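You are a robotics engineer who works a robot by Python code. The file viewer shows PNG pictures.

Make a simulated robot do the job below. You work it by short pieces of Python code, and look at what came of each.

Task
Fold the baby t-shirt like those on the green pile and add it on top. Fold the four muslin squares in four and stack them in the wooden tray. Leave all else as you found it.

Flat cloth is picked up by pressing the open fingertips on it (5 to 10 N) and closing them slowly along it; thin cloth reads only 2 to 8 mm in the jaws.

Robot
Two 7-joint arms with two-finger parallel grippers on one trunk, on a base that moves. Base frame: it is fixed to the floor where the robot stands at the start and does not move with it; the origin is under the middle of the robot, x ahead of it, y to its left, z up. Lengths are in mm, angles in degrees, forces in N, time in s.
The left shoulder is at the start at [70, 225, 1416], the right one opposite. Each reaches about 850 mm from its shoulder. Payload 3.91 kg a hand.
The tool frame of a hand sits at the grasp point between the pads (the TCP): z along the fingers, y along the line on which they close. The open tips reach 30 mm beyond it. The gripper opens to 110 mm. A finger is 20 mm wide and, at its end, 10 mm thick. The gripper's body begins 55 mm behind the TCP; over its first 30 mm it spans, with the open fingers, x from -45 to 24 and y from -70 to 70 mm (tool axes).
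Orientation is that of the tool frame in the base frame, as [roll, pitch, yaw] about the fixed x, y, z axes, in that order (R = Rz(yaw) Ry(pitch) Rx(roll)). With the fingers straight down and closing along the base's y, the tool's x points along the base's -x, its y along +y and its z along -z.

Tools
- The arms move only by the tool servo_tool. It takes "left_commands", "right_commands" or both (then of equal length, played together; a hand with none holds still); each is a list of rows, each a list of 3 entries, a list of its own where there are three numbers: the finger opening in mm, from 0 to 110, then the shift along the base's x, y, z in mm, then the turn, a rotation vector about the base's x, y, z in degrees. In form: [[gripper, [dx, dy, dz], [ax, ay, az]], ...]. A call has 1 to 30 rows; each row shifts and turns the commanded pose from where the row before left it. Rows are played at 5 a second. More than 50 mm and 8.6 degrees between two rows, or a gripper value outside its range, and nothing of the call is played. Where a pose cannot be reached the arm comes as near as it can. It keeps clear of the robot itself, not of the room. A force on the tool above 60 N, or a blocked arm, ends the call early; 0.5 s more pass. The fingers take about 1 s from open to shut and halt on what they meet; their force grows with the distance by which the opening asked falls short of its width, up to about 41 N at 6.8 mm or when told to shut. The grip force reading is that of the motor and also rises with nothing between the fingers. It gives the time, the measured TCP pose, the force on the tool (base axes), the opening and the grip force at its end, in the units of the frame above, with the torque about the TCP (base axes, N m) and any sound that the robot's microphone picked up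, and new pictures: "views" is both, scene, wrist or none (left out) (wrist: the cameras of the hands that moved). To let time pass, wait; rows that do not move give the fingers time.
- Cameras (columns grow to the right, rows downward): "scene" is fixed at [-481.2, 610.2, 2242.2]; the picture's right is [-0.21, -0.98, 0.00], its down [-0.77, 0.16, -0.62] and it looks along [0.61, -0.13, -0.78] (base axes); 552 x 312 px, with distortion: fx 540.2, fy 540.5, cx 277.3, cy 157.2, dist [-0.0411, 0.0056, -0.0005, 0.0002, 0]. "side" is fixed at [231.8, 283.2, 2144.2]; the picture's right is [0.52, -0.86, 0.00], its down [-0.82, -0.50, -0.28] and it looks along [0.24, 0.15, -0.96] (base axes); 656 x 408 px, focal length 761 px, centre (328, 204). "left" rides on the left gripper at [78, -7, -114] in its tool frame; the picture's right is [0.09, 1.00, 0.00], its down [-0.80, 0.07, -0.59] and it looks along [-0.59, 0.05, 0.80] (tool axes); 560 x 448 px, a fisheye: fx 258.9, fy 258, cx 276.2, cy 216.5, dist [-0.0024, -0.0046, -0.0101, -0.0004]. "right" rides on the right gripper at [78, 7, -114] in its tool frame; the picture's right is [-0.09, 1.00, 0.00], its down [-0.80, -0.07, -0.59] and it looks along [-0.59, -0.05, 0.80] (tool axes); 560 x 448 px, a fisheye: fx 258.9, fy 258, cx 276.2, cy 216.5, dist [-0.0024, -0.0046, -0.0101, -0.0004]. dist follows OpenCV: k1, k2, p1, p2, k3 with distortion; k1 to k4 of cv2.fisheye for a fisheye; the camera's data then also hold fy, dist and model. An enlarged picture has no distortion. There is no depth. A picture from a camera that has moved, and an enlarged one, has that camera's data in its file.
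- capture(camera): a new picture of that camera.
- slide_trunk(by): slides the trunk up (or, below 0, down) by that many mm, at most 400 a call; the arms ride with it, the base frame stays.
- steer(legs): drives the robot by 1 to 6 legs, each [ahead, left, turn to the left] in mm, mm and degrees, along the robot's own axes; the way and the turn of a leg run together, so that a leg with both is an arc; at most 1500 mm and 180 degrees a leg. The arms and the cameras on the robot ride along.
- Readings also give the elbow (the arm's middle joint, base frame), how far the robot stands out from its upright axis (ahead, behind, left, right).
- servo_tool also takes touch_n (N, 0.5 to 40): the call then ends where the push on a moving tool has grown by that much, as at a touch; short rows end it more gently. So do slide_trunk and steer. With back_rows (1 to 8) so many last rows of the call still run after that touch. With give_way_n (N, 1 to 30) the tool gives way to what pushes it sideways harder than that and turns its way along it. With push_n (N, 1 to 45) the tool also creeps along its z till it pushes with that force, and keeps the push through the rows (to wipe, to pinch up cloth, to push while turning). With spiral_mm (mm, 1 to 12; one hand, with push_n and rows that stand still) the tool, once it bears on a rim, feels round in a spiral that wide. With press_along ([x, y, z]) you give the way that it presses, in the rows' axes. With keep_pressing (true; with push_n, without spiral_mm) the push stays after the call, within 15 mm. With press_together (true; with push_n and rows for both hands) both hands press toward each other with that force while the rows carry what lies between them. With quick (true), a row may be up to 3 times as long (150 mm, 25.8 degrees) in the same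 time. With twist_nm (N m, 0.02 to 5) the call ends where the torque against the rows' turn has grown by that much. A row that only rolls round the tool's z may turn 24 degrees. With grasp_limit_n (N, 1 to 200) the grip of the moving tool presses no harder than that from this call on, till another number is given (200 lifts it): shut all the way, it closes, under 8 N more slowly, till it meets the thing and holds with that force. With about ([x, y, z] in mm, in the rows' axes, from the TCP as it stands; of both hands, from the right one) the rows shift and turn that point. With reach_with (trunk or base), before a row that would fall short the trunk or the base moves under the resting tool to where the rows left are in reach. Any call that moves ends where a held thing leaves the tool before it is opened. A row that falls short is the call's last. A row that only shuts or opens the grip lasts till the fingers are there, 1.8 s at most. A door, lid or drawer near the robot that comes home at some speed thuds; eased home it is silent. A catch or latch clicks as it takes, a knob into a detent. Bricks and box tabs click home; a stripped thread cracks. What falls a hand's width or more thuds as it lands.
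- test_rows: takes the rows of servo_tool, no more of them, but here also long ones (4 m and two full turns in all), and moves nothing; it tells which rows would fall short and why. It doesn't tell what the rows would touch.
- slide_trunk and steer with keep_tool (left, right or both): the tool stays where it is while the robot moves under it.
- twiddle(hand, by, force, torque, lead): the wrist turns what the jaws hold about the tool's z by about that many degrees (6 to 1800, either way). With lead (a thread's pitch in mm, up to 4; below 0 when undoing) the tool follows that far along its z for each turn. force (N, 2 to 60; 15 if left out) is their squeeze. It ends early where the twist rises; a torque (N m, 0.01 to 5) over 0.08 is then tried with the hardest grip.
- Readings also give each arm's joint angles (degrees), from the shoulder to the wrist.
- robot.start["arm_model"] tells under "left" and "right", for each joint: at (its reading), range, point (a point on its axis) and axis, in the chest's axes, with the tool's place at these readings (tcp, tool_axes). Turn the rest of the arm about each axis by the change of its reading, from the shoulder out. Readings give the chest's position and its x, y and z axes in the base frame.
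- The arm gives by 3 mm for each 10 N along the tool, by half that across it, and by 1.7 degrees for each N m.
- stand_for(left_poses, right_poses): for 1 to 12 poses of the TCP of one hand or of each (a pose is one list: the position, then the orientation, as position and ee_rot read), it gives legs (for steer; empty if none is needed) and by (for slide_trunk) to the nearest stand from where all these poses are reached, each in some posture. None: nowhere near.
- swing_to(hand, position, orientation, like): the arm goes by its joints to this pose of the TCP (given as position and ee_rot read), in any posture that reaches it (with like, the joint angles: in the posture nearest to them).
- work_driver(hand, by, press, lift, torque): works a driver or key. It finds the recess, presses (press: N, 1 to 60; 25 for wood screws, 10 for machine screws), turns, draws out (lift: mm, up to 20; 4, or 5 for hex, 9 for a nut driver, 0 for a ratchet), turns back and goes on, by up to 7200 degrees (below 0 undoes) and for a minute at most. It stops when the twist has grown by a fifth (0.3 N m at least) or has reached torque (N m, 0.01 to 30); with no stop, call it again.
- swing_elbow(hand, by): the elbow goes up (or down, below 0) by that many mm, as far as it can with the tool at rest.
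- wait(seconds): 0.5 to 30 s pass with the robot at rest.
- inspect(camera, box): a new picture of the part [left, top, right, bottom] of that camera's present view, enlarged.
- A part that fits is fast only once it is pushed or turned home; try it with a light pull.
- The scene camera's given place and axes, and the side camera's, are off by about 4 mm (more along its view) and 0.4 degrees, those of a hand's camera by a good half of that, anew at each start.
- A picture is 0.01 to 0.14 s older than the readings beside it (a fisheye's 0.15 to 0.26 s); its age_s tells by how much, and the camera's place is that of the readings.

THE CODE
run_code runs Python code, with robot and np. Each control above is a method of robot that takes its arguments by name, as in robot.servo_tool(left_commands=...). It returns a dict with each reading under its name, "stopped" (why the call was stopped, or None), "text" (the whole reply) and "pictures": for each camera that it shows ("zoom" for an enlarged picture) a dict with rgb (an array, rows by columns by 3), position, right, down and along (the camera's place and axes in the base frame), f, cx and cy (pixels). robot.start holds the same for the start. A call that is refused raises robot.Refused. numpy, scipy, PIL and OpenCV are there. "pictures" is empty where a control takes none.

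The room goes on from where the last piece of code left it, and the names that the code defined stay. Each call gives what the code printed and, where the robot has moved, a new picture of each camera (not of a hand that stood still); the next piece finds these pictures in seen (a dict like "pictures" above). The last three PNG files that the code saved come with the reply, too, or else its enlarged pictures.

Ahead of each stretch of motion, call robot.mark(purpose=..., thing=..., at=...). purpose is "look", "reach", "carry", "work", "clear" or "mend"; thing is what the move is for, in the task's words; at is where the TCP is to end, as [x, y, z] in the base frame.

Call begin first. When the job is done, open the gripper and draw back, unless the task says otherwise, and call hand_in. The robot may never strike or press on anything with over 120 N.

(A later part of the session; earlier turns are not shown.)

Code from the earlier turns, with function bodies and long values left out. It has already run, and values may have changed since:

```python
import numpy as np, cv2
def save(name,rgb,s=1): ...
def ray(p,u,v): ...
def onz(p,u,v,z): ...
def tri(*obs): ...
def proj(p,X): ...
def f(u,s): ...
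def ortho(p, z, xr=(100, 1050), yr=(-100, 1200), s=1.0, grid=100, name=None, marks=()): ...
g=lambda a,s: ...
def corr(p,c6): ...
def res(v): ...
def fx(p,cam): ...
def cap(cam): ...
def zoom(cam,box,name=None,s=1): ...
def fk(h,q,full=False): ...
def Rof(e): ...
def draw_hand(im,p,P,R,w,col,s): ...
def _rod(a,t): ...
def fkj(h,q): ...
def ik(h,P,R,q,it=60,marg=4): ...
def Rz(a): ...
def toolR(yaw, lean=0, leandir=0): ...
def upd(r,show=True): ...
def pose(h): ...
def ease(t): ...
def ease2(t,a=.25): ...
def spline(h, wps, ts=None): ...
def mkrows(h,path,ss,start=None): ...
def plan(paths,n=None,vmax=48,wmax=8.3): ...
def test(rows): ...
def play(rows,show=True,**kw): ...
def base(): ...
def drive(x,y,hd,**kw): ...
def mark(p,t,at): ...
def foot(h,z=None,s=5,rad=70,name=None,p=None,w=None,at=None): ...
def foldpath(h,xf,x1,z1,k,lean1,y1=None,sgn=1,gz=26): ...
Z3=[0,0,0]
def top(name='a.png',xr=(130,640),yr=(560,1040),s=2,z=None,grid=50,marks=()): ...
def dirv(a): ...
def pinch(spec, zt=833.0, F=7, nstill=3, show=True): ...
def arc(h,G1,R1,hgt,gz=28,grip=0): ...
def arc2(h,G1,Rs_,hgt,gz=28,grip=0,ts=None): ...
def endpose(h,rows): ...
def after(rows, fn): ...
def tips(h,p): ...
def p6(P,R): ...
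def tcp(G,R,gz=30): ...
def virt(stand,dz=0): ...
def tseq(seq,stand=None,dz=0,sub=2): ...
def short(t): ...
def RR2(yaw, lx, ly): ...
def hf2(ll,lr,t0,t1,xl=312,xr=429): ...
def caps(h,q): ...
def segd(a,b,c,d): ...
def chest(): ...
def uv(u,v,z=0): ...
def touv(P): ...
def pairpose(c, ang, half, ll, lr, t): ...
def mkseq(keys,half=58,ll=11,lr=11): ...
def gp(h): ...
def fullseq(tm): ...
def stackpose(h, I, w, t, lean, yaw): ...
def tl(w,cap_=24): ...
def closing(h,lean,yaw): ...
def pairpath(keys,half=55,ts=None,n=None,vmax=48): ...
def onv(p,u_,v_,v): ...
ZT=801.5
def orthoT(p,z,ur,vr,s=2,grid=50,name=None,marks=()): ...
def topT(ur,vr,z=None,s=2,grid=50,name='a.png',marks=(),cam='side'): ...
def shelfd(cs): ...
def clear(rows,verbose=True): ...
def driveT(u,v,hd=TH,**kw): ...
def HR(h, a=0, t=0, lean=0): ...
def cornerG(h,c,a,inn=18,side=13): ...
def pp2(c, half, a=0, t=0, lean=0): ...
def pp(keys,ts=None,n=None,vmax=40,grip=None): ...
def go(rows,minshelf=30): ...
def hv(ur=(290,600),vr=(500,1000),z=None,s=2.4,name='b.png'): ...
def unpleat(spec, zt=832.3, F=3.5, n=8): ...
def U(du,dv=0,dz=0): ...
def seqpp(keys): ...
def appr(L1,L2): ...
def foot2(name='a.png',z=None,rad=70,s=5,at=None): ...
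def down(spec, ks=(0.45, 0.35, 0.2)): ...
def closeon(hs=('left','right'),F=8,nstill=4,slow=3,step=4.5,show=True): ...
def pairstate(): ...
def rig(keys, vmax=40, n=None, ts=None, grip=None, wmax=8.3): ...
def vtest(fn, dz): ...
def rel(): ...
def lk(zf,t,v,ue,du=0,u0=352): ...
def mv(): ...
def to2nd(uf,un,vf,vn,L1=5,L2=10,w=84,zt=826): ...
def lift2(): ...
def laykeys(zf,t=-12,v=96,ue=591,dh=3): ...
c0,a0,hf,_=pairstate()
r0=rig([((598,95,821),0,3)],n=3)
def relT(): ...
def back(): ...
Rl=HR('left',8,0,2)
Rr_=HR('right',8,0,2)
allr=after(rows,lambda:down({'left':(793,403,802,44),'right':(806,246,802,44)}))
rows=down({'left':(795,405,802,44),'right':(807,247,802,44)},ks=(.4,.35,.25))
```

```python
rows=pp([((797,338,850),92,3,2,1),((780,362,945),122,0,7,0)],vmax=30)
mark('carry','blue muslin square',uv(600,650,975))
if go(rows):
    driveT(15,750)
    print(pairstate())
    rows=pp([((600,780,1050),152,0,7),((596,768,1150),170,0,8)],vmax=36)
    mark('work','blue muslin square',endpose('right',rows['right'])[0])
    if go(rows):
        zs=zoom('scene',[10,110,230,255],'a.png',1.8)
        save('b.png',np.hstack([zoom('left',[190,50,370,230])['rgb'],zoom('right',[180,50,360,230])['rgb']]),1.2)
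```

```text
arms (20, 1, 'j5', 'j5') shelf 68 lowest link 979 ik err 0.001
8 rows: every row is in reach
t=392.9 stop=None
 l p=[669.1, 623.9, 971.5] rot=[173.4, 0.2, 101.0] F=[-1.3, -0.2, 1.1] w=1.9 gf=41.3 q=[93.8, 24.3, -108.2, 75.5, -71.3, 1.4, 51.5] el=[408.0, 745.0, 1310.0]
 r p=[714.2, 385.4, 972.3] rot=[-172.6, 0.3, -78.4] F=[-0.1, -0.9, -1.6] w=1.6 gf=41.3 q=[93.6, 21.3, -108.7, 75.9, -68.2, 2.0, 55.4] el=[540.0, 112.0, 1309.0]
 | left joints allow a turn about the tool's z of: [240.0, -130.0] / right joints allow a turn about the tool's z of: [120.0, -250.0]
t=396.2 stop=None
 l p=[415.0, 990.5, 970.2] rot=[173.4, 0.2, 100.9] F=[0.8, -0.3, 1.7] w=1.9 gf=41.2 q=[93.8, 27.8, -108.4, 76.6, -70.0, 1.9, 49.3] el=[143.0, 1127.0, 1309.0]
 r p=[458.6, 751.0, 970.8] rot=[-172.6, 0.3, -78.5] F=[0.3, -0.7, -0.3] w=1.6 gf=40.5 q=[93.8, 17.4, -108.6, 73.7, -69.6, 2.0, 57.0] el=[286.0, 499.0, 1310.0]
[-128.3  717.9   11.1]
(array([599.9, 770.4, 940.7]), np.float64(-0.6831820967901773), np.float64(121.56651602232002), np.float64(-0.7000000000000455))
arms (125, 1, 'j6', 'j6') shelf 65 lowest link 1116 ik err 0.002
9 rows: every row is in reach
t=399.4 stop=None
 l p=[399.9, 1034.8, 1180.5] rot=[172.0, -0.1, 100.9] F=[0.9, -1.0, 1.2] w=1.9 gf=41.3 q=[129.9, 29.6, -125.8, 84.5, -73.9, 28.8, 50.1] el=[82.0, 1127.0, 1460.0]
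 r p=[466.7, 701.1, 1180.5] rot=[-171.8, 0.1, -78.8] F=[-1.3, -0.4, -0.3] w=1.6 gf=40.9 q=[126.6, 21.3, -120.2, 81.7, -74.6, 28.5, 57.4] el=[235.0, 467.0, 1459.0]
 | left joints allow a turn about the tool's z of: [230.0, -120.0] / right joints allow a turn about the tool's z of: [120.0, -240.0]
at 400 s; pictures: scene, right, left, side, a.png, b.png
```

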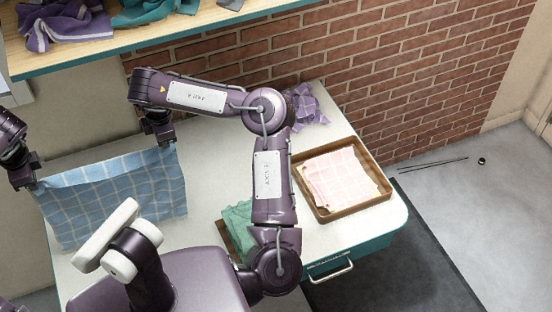

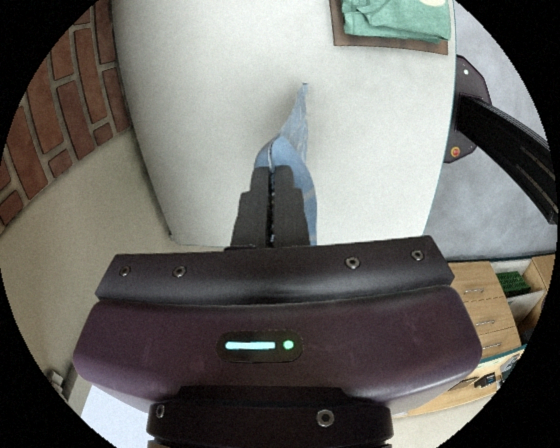

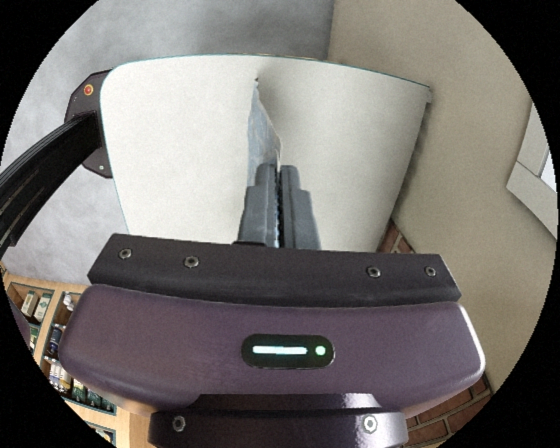

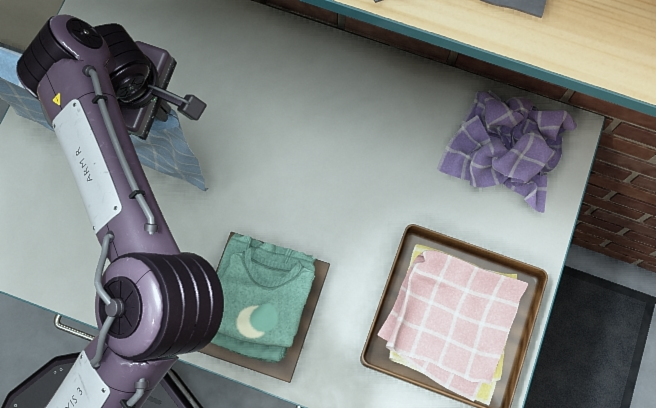

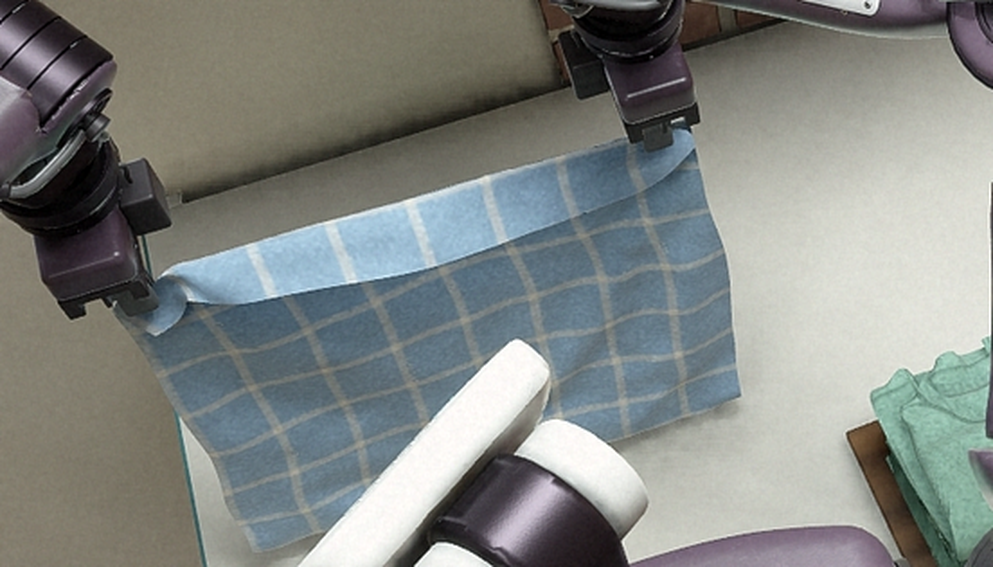

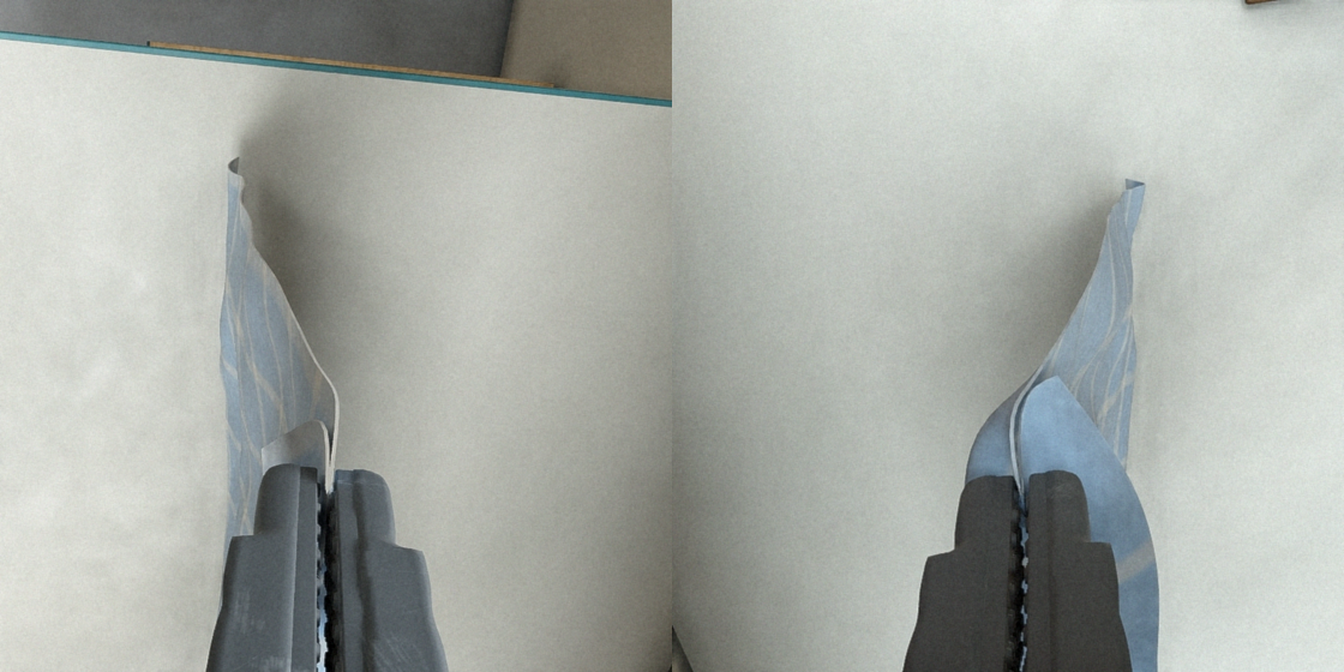

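```python
lay=pp([((570,768,1124),171,0,10),((505,768,1058),171,0,12),((422,768,970),171,0,11),((338,768,880),171,0,7),((275,768,818),171,0,2)],vmax=34)
r0={h:[[16,U(-2,0,0),Z3],[32,U(-6,0,0),Z3],[44,U(-6,0,3),Z3],[44,U(0,0,16),Z3]] for h in('left','right')}
Rl=HR('left',0,0,0);Rr_=HR('right',0,0,0)
nxt=after(lay,lambda:after(r0,lambda:plan({'left':spline('left',[(tcp(uv(310,942,862),Rl),Rl,41),(tcp(uv(395,946,835),Rl),Rl,41)]),'right':spline('right',[(tcp(uv(310,594,862),Rr_),Rr_,41),(tcp(uv(395,590,835),Rr_),Rr_,41)])},vmax=30)))
clear(nxt)
if test(nxt):
    mark('work','blue muslin square',endpose('right',lay['right'])[0]);play(lay)
    hv((240,640),(540,1000),s=2.2,name='a.png')
```

```text
arms (181, 1, 'j5', 'j5') shelf 70 lowest link 990 ik err 0.002
30 rows: every row is in reach
t=405.6 stop=None
 l p=[86.9, 974.5, 848.9] rot=[177.8, 0.0, 101.4] F=[1.5, 0.6, 2.8] w=1.9 gf=40.4 q=[77.3, 57.6, -124.1, 129.0, -55.0, -34.3, 63.0] el=[16.0, 1226.0, 1248.0]
 r p=[152.5, 638.9, 848.5] rot=[-178.0, 0.1, -78.9] F=[0.3, -0.1, 1.0] w=1.6 gf=40.6 q=[81.4, 34.7, -127.2, 126.0, -57.2, -31.5, 84.8] el=[262.0, 406.0, 1247.0]
 | left joints allow a turn about the tool's z of: [240.0, -110.0] / right joints allow a turn about the tool's z of: [90.0, -260.0]
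at 406 s; pictures: scene, right, left, side, a.png
```

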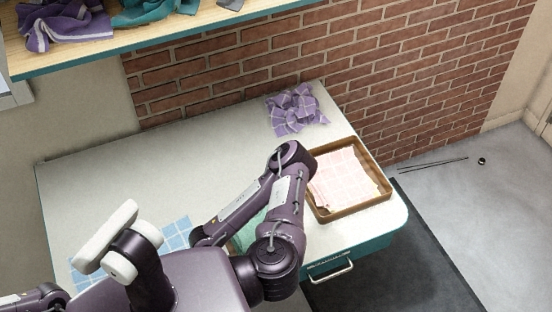

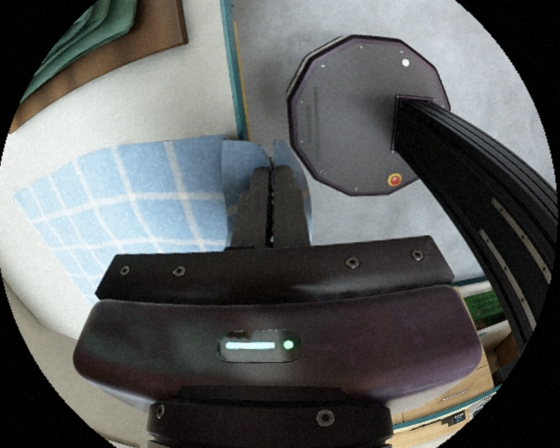

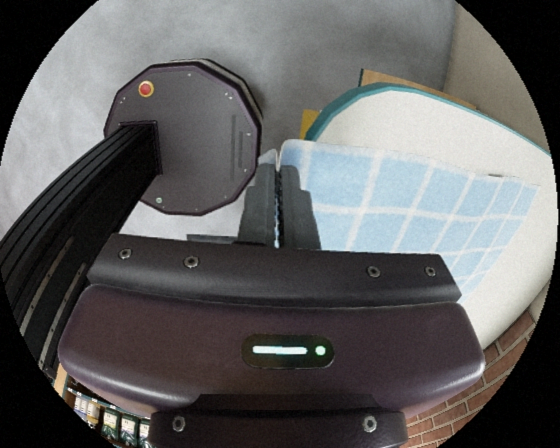

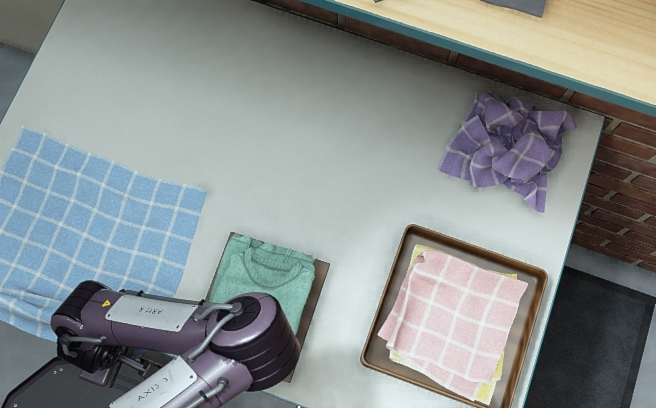

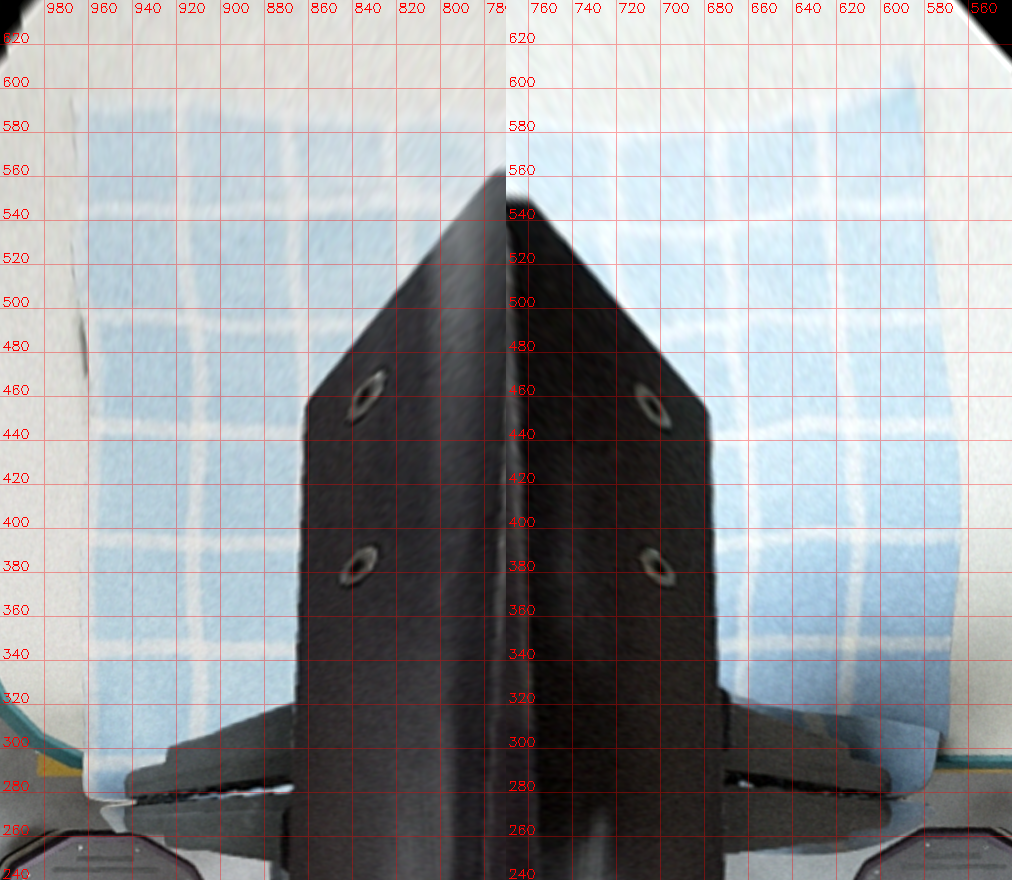

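```python
def hop(h,u,v):
    R=HR(h,0,0,0);v0=touv(gp(h))[1]
    return after({h:r0[h]},lambda:plan({h:spline(h,[(tcp(uv(315,(v0+v)/2,858),R),R,41),(tcp(uv(u-10,v,835),R),R,41),(tcp(uv(u,v,816),R),R,41)])},vmax=30))
rows=hop('right',396,583)
mark('reach','blue muslin square',uv(396,583,832))
if go(rows):
    foot2(z=802,rad=70)
    orthoT(cap('right'),802,(260,640),(530,750),2.4,20,'b.png')
```

```text
arms (210, 2, 'j6', 'j6') shelf 308 lowest link 988 ik err 0.001
12 rows: every row is in reach
t=408.5 stop=None
 l p=[86.7, 974.2, 848.3] rot=[177.8, 0.0, 101.3] F=[1.7, 0.6, 1.6] w=1.9 gf=41.4 q=[77.3, 57.6, -124.1, 129.1, -55.0, -34.4, 63.1] el=[16.0, 1226.0, 1247.0]
 r p=[276.5, 648.0, 845.8] rot=[180.0, -0.2, -78.8] F=[-0.6, -0.8, 1.0] w=40.6 gf=0.1 q=[85.8, 34.8, -122.9, 107.0, -56.9, -13.3, 69.2] el=[266.0, 407.0, 1267.0]
 | right joints allow a turn about the tool's z of: [110.0, -250.0]
left [273.8 939.3 802. ]
right [396.1 582.5 802. ]
at 409 s; pictures: scene, right, side, a.png, b.png
```

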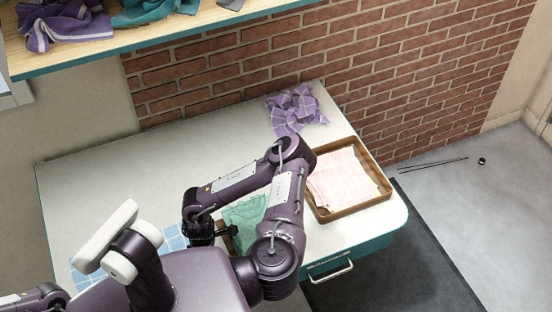

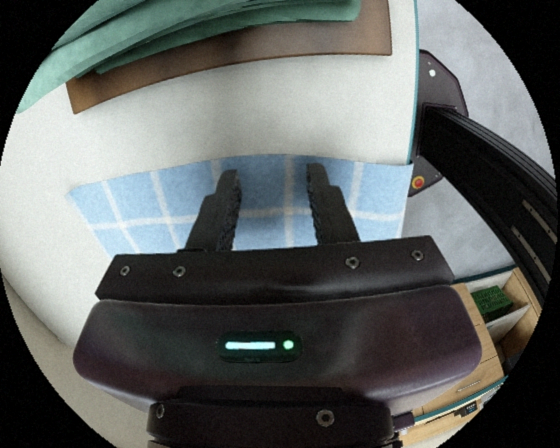

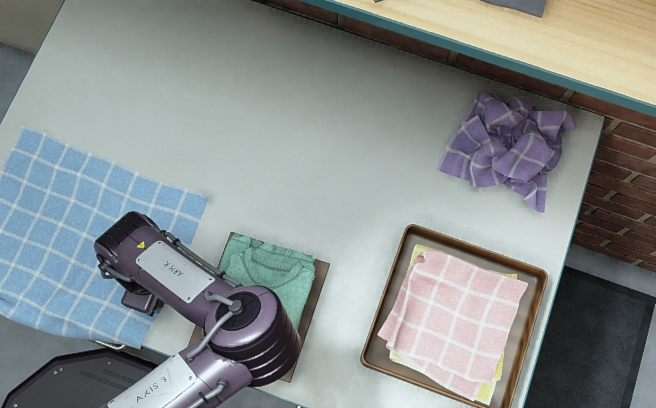

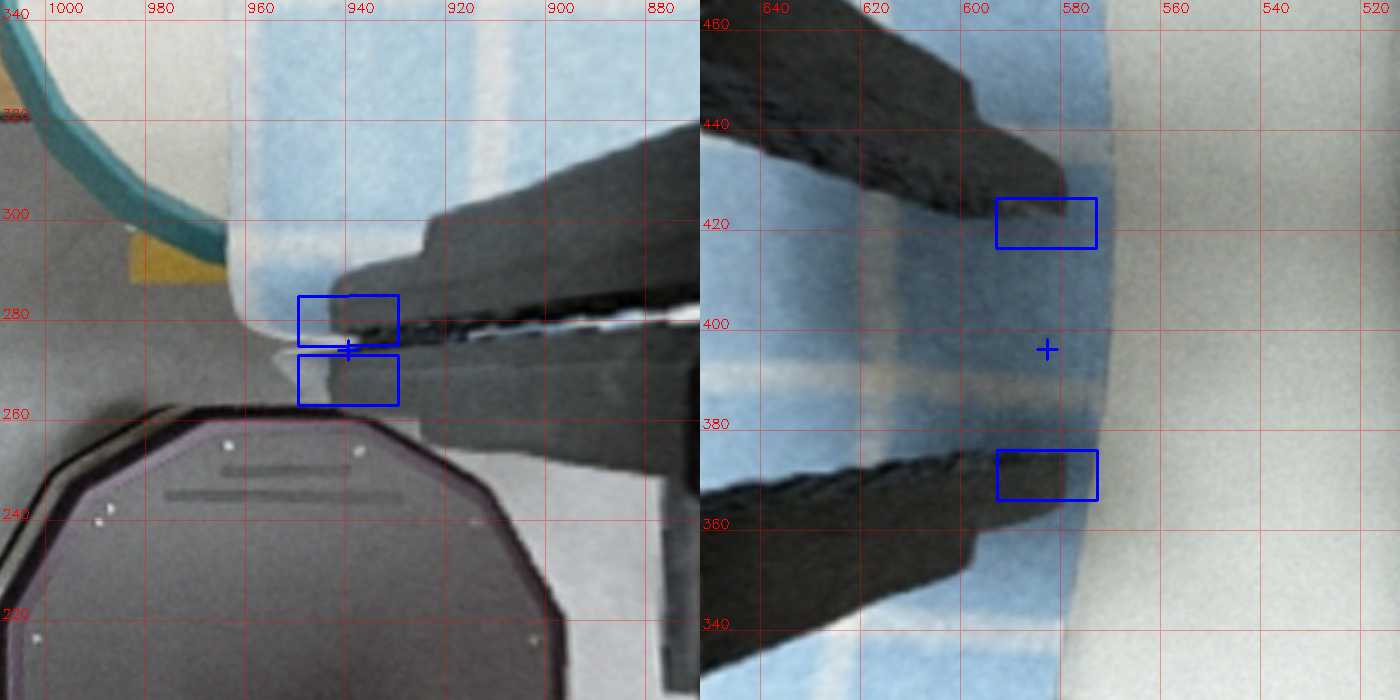

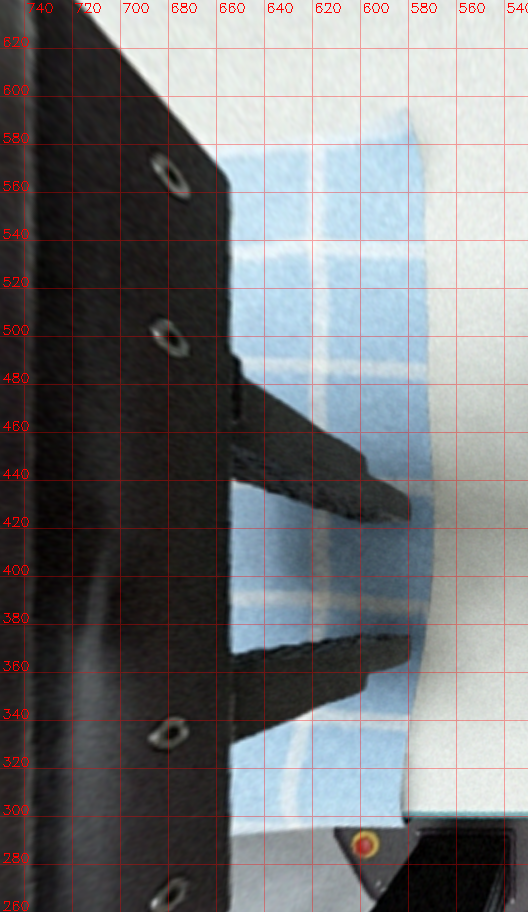

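```python
play(down({'right':(388,588.5,801.3,41,HR('right',-4,0,0))},ks=(.5,.35,.15)),show=False)
rows=hop('left',388,944)
mark('reach','blue muslin square',uv(388,944,832))
if go(rows):
    foot2(z=802,rad=70)
```

```text
arms (230, 11, 'j6', 'j6') shelf 314 lowest link 970 ik err 0.001
11 rows: every row is in reach
t=412.0 stop=None
 l p=[199.3, 1000.9, 845.8] rot=[-179.8, 0.0, 100.9] F=[-0.6, 0.9, 2.4] w=40.6 gf=0.0 q=[81.0, 49.4, -117.4, 109.6, -59.1, -16.5, 56.8] el=[57.0, 1206.0, 1256.0]
 r p=[267.2, 652.3, 831.3] rot=[180.0, 0.0, -83.1] F=[0.7, -0.8, 1.9] w=40.6 gf=0.0 q=[82.9, 33.9, -122.5, 106.0, -55.9, -15.4, 73.5] el=[266.0, 411.0, 1255.0]
 | left joints allow a turn about the tool's z of: [240.0, -120.0]
left [388.2 943.8 802. ]
right [387.8 588.7 802. ]
at 412 s; pictures: scene, right, left, side, a.png
```

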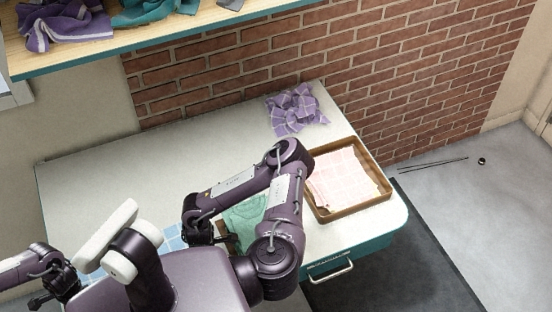

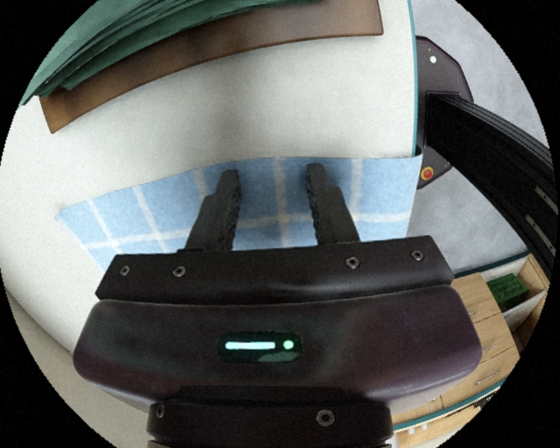

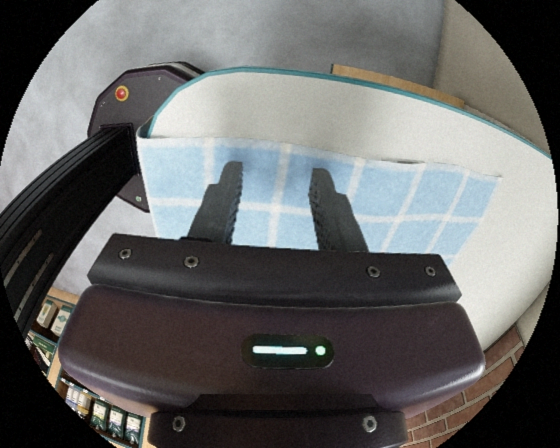

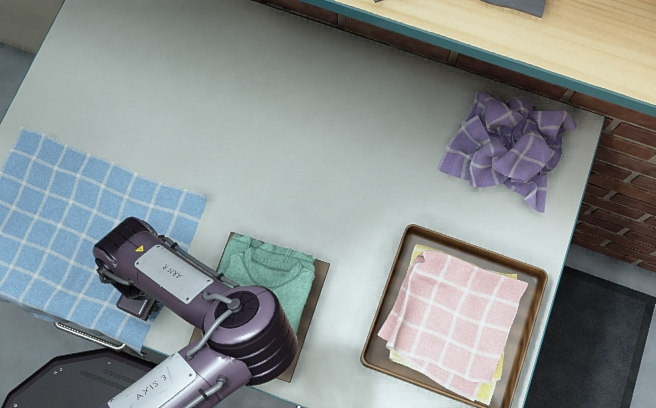

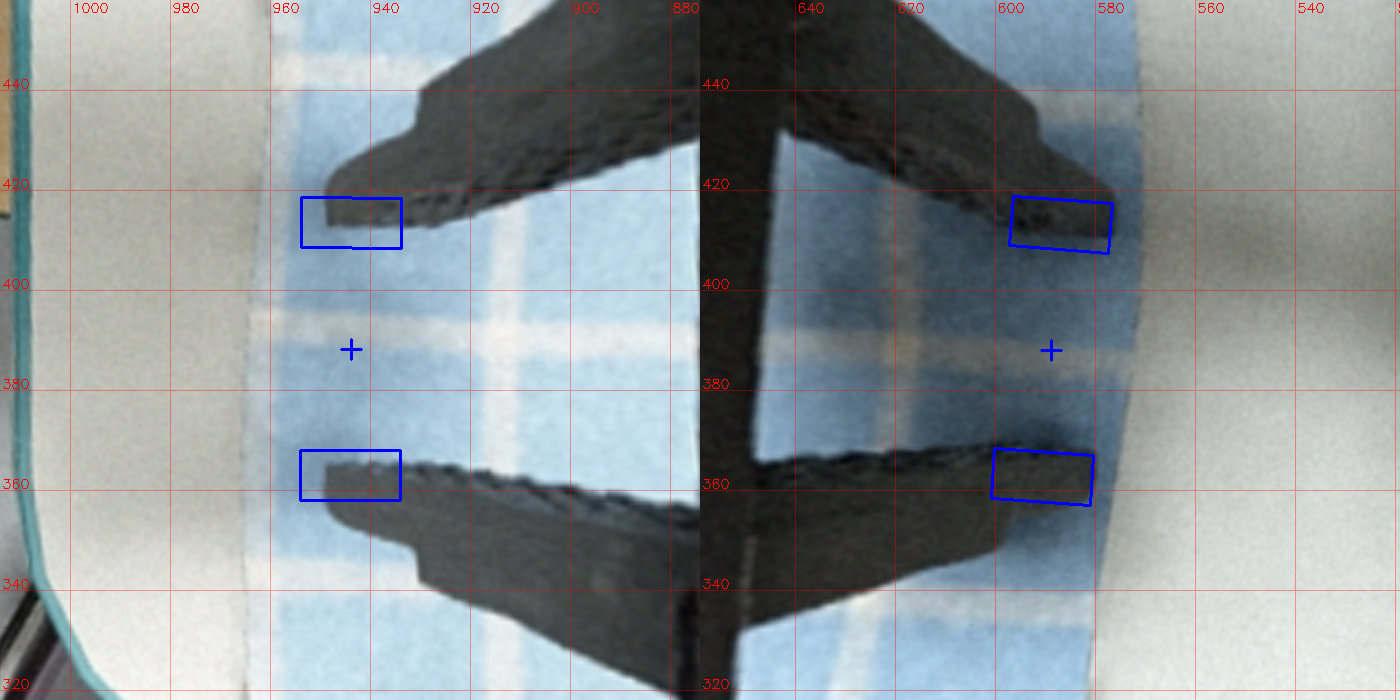

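```python
play(down({'left':(391.3,946,801.8,41,HR('left',-2,0,0))},ks=(.5,.35,.15)),show=False)
mark('work','blue muslin square',pose('right')[0])
closeon(F=9,nstill=3,slow=3,step=5)
foot2(rad=80,s=4.5,z=ZT+.5)
```

```text
t=418.4 stop=None
 l p=[202.4, 1003.5, 831.1] rot=[179.7, -0.1, 99.1] F=[0.5, 1.1, 9.2] w=1.6 gf=41.0 q=[79.2, 48.5, -117.8, 106.9, -56.8, -17.1, 53.1] el=[60.0, 1203.0, 1249.0]
 r p=[267.1, 652.6, 831.1] rot=[179.9, 0.1, -82.8] F=[-1.3, -0.2, 7.2] w=1.9 gf=41.5 q=[82.7, 33.8, -122.4, 105.6, -55.8, -15.2, 72.9] el=[266.0, 412.0, 1254.0]
 | left joints allow a turn about the tool's z of: [230.0, -120.0] / right joints allow a turn about the tool's z of: [110.0, -250.0]
left [392.  945.8 802. ]
right [387.7 589.  802. ]
at 419 s; pictures: scene, right, left, side, a.png
```

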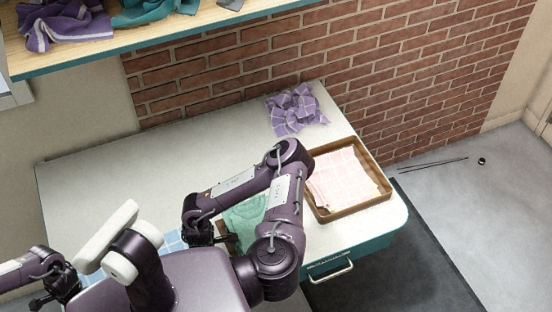

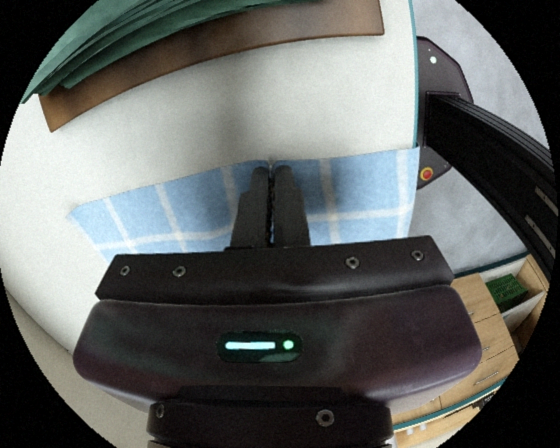

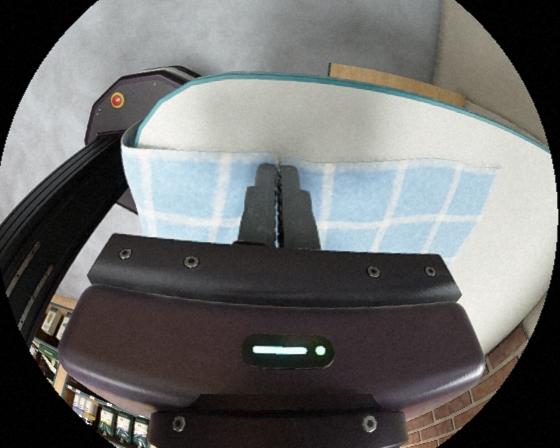

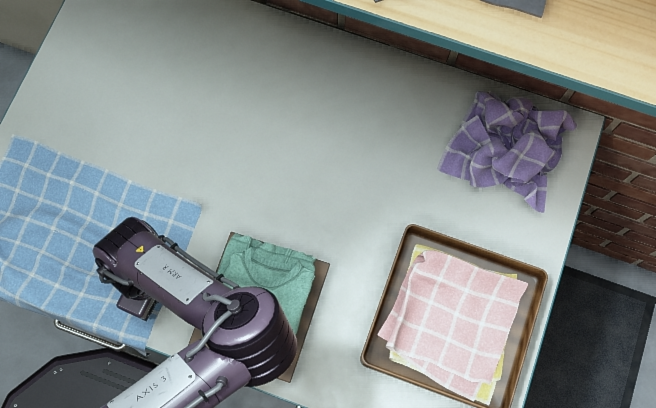

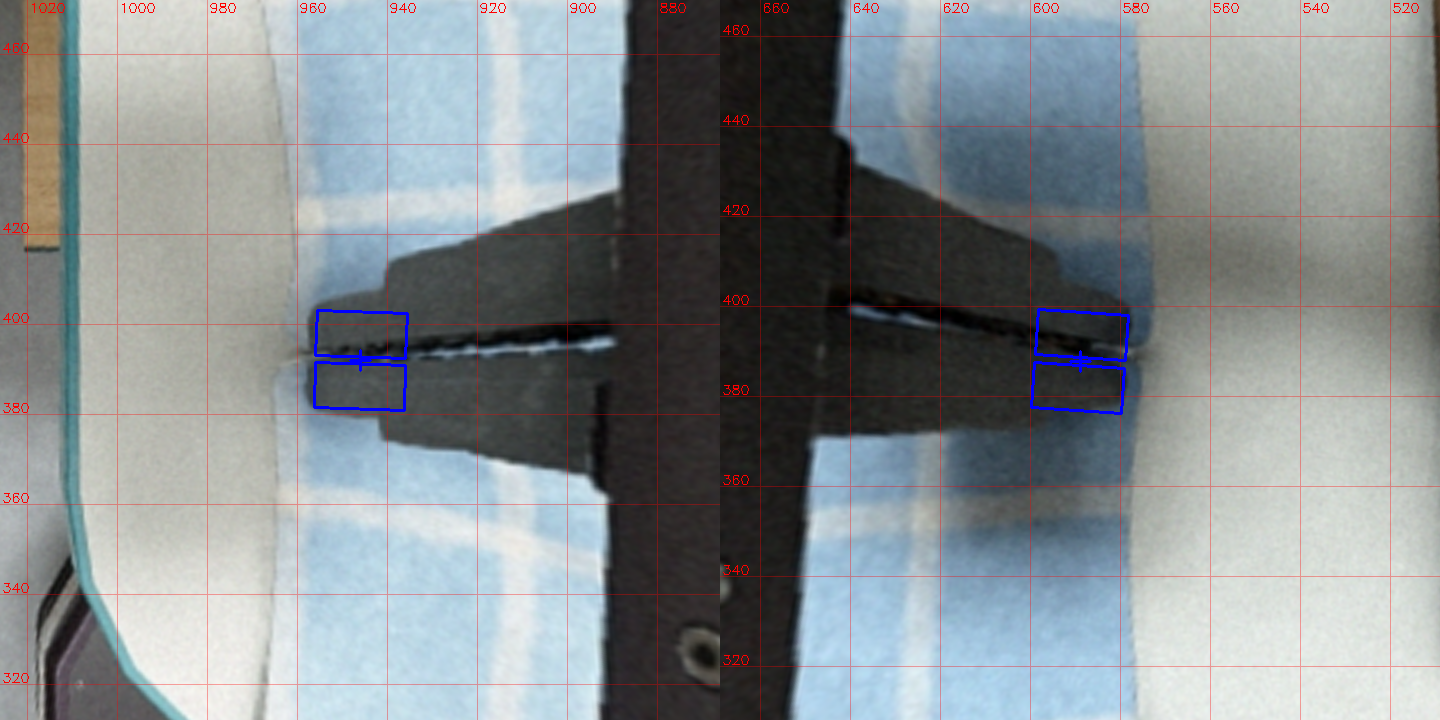

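```python
lift=pp([((385,768,870),179.5,0,0),((355,768,960),180,0,-3),((315,768,1012),180,0,-7)],vmax=34)
mark('work','blue muslin square',endpose('right',lift['right'])[0])
if go(lift):
    save('a.png',np.hstack([zoom('left',[190,60,370,240])['rgb'],zoom('right',[180,60,360,240])['rgb']]),1.2)
```

```text
arms (229, 10, 'j6', 'j6') shelf 279 lowest link 979 ik err 0.001
10 rows: every row is in reach
t=421.2 stop=None
 l p=[130.0, 992.3, 1039.2] rot=[-172.7, 0.1, 101.2] F=[1.9, 0.8, -0.5] w=1.6 gf=40.2 q=[118.0, 59.5, -119.5, 137.8, -78.3, 12.6, 75.0] el=[-1.0, 1228.0, 1368.0]
 r p=[200.3, 638.2, 1039.3] rot=[173.1, -0.4, -79.3] F=[0.0, -0.9, -1.6] w=1.9 gf=41.0 q=[113.9, 42.6, -113.7, 135.7, -73.0, 13.9, 91.0] el=[235.0, 368.0, 1385.0]
 | left joints allow a turn about the tool's z of: [250.0, -90.0] / right joints allow a turn about the tool's z of: [80.0, -270.0]
at 421 s; pictures: scene, right, left, side, a.png
```

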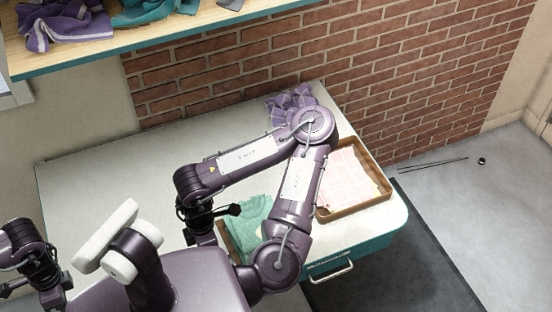

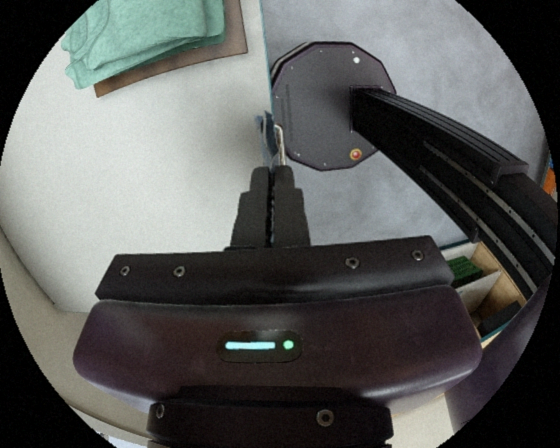

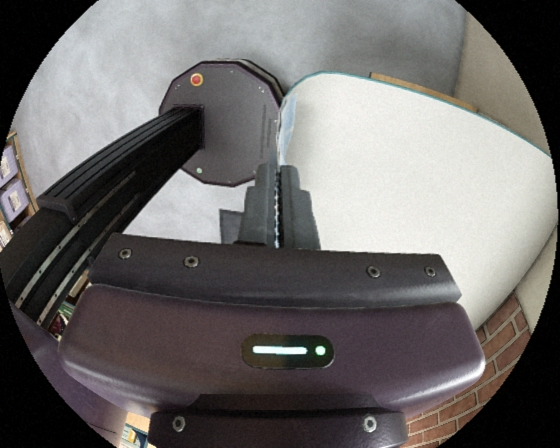

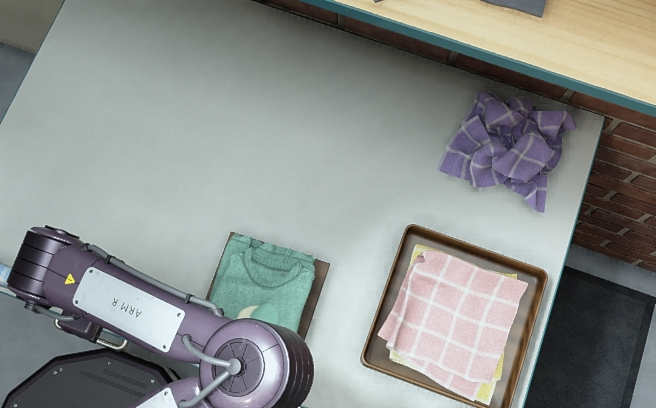

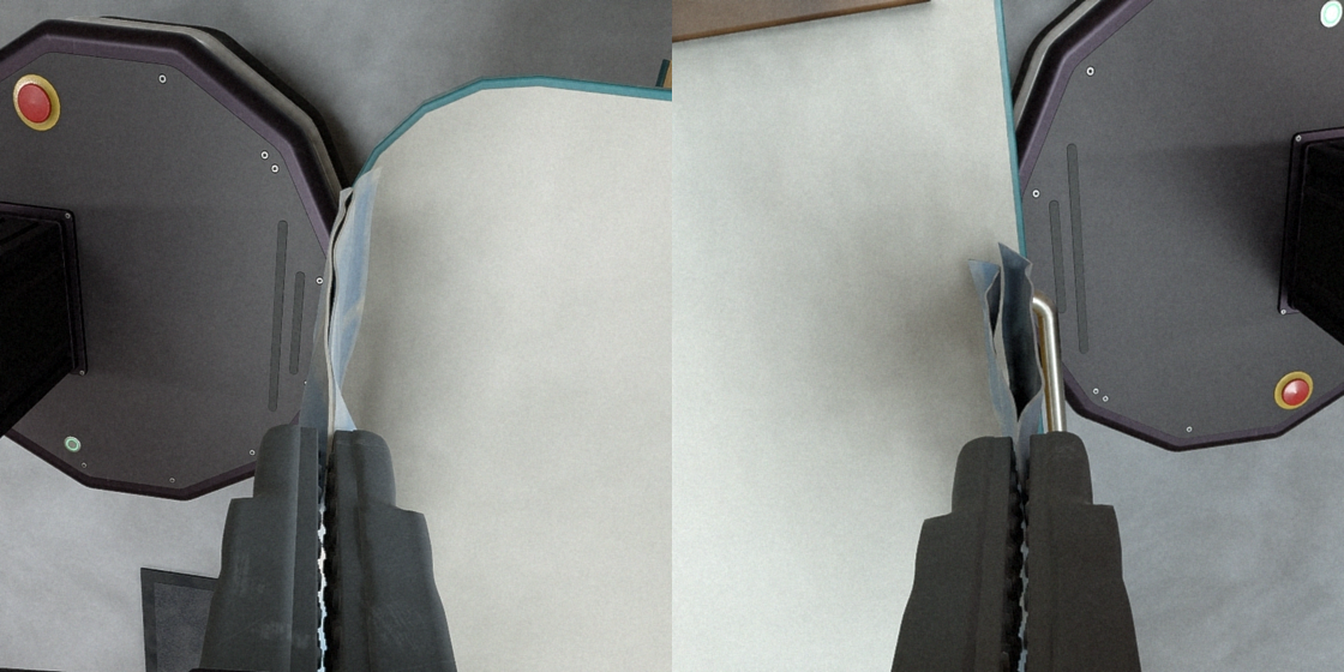

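```python
rows=pp([((278,768,990),180.5,0,-10),((272,768,945),180.5,0,-12),((325,768,928),181,0,-12),((420,768,900),181,0,-14),((492,768,850),181,0,-18),((528,768,810),181,0,-20)],vmax=34)
mark('work','blue muslin square',endpose('right',rows['right'])[0])
if go(rows):
    hv((300,600),(540,1000),s=2.5,name='a.png')
    p,im=topT((300,600),(540,1000),ZT+3,3,20,'b.png')
```

```text
arms (171, 19, 'j5', 'j5') shelf 220 lowest link 964 ik err 0.002
19 rows: every row is in reach
t=426.4 stop=None
 l p=[345.3, 1034.0, 838.6] rot=[-160.3, -0.2, 101.2] F=[1.7, 1.2, 0.5] w=1.6 gf=40.1 q=[83.2, 12.6, -133.2, 47.6, -66.5, 35.6, 37.8] el=[175.0, 1061.0, 1249.0]
 r p=[414.6, 679.0, 837.7] rot=[160.1, 0.4, -79.0] F=[-0.3, -1.8, -1.2] w=1.9 gf=40.6 q=[82.0, 4.5, -132.3, 44.6, -66.5, 37.3, 43.7] el=[277.0, 561.0, 1242.0]
 | left joints allow a turn about the tool's z of: [220.0, -150.0] / right joints allow a turn about the tool's z of: [140.0, -230.0]
at 427 s; pictures: scene, right, left, side, a.png, b.png
```

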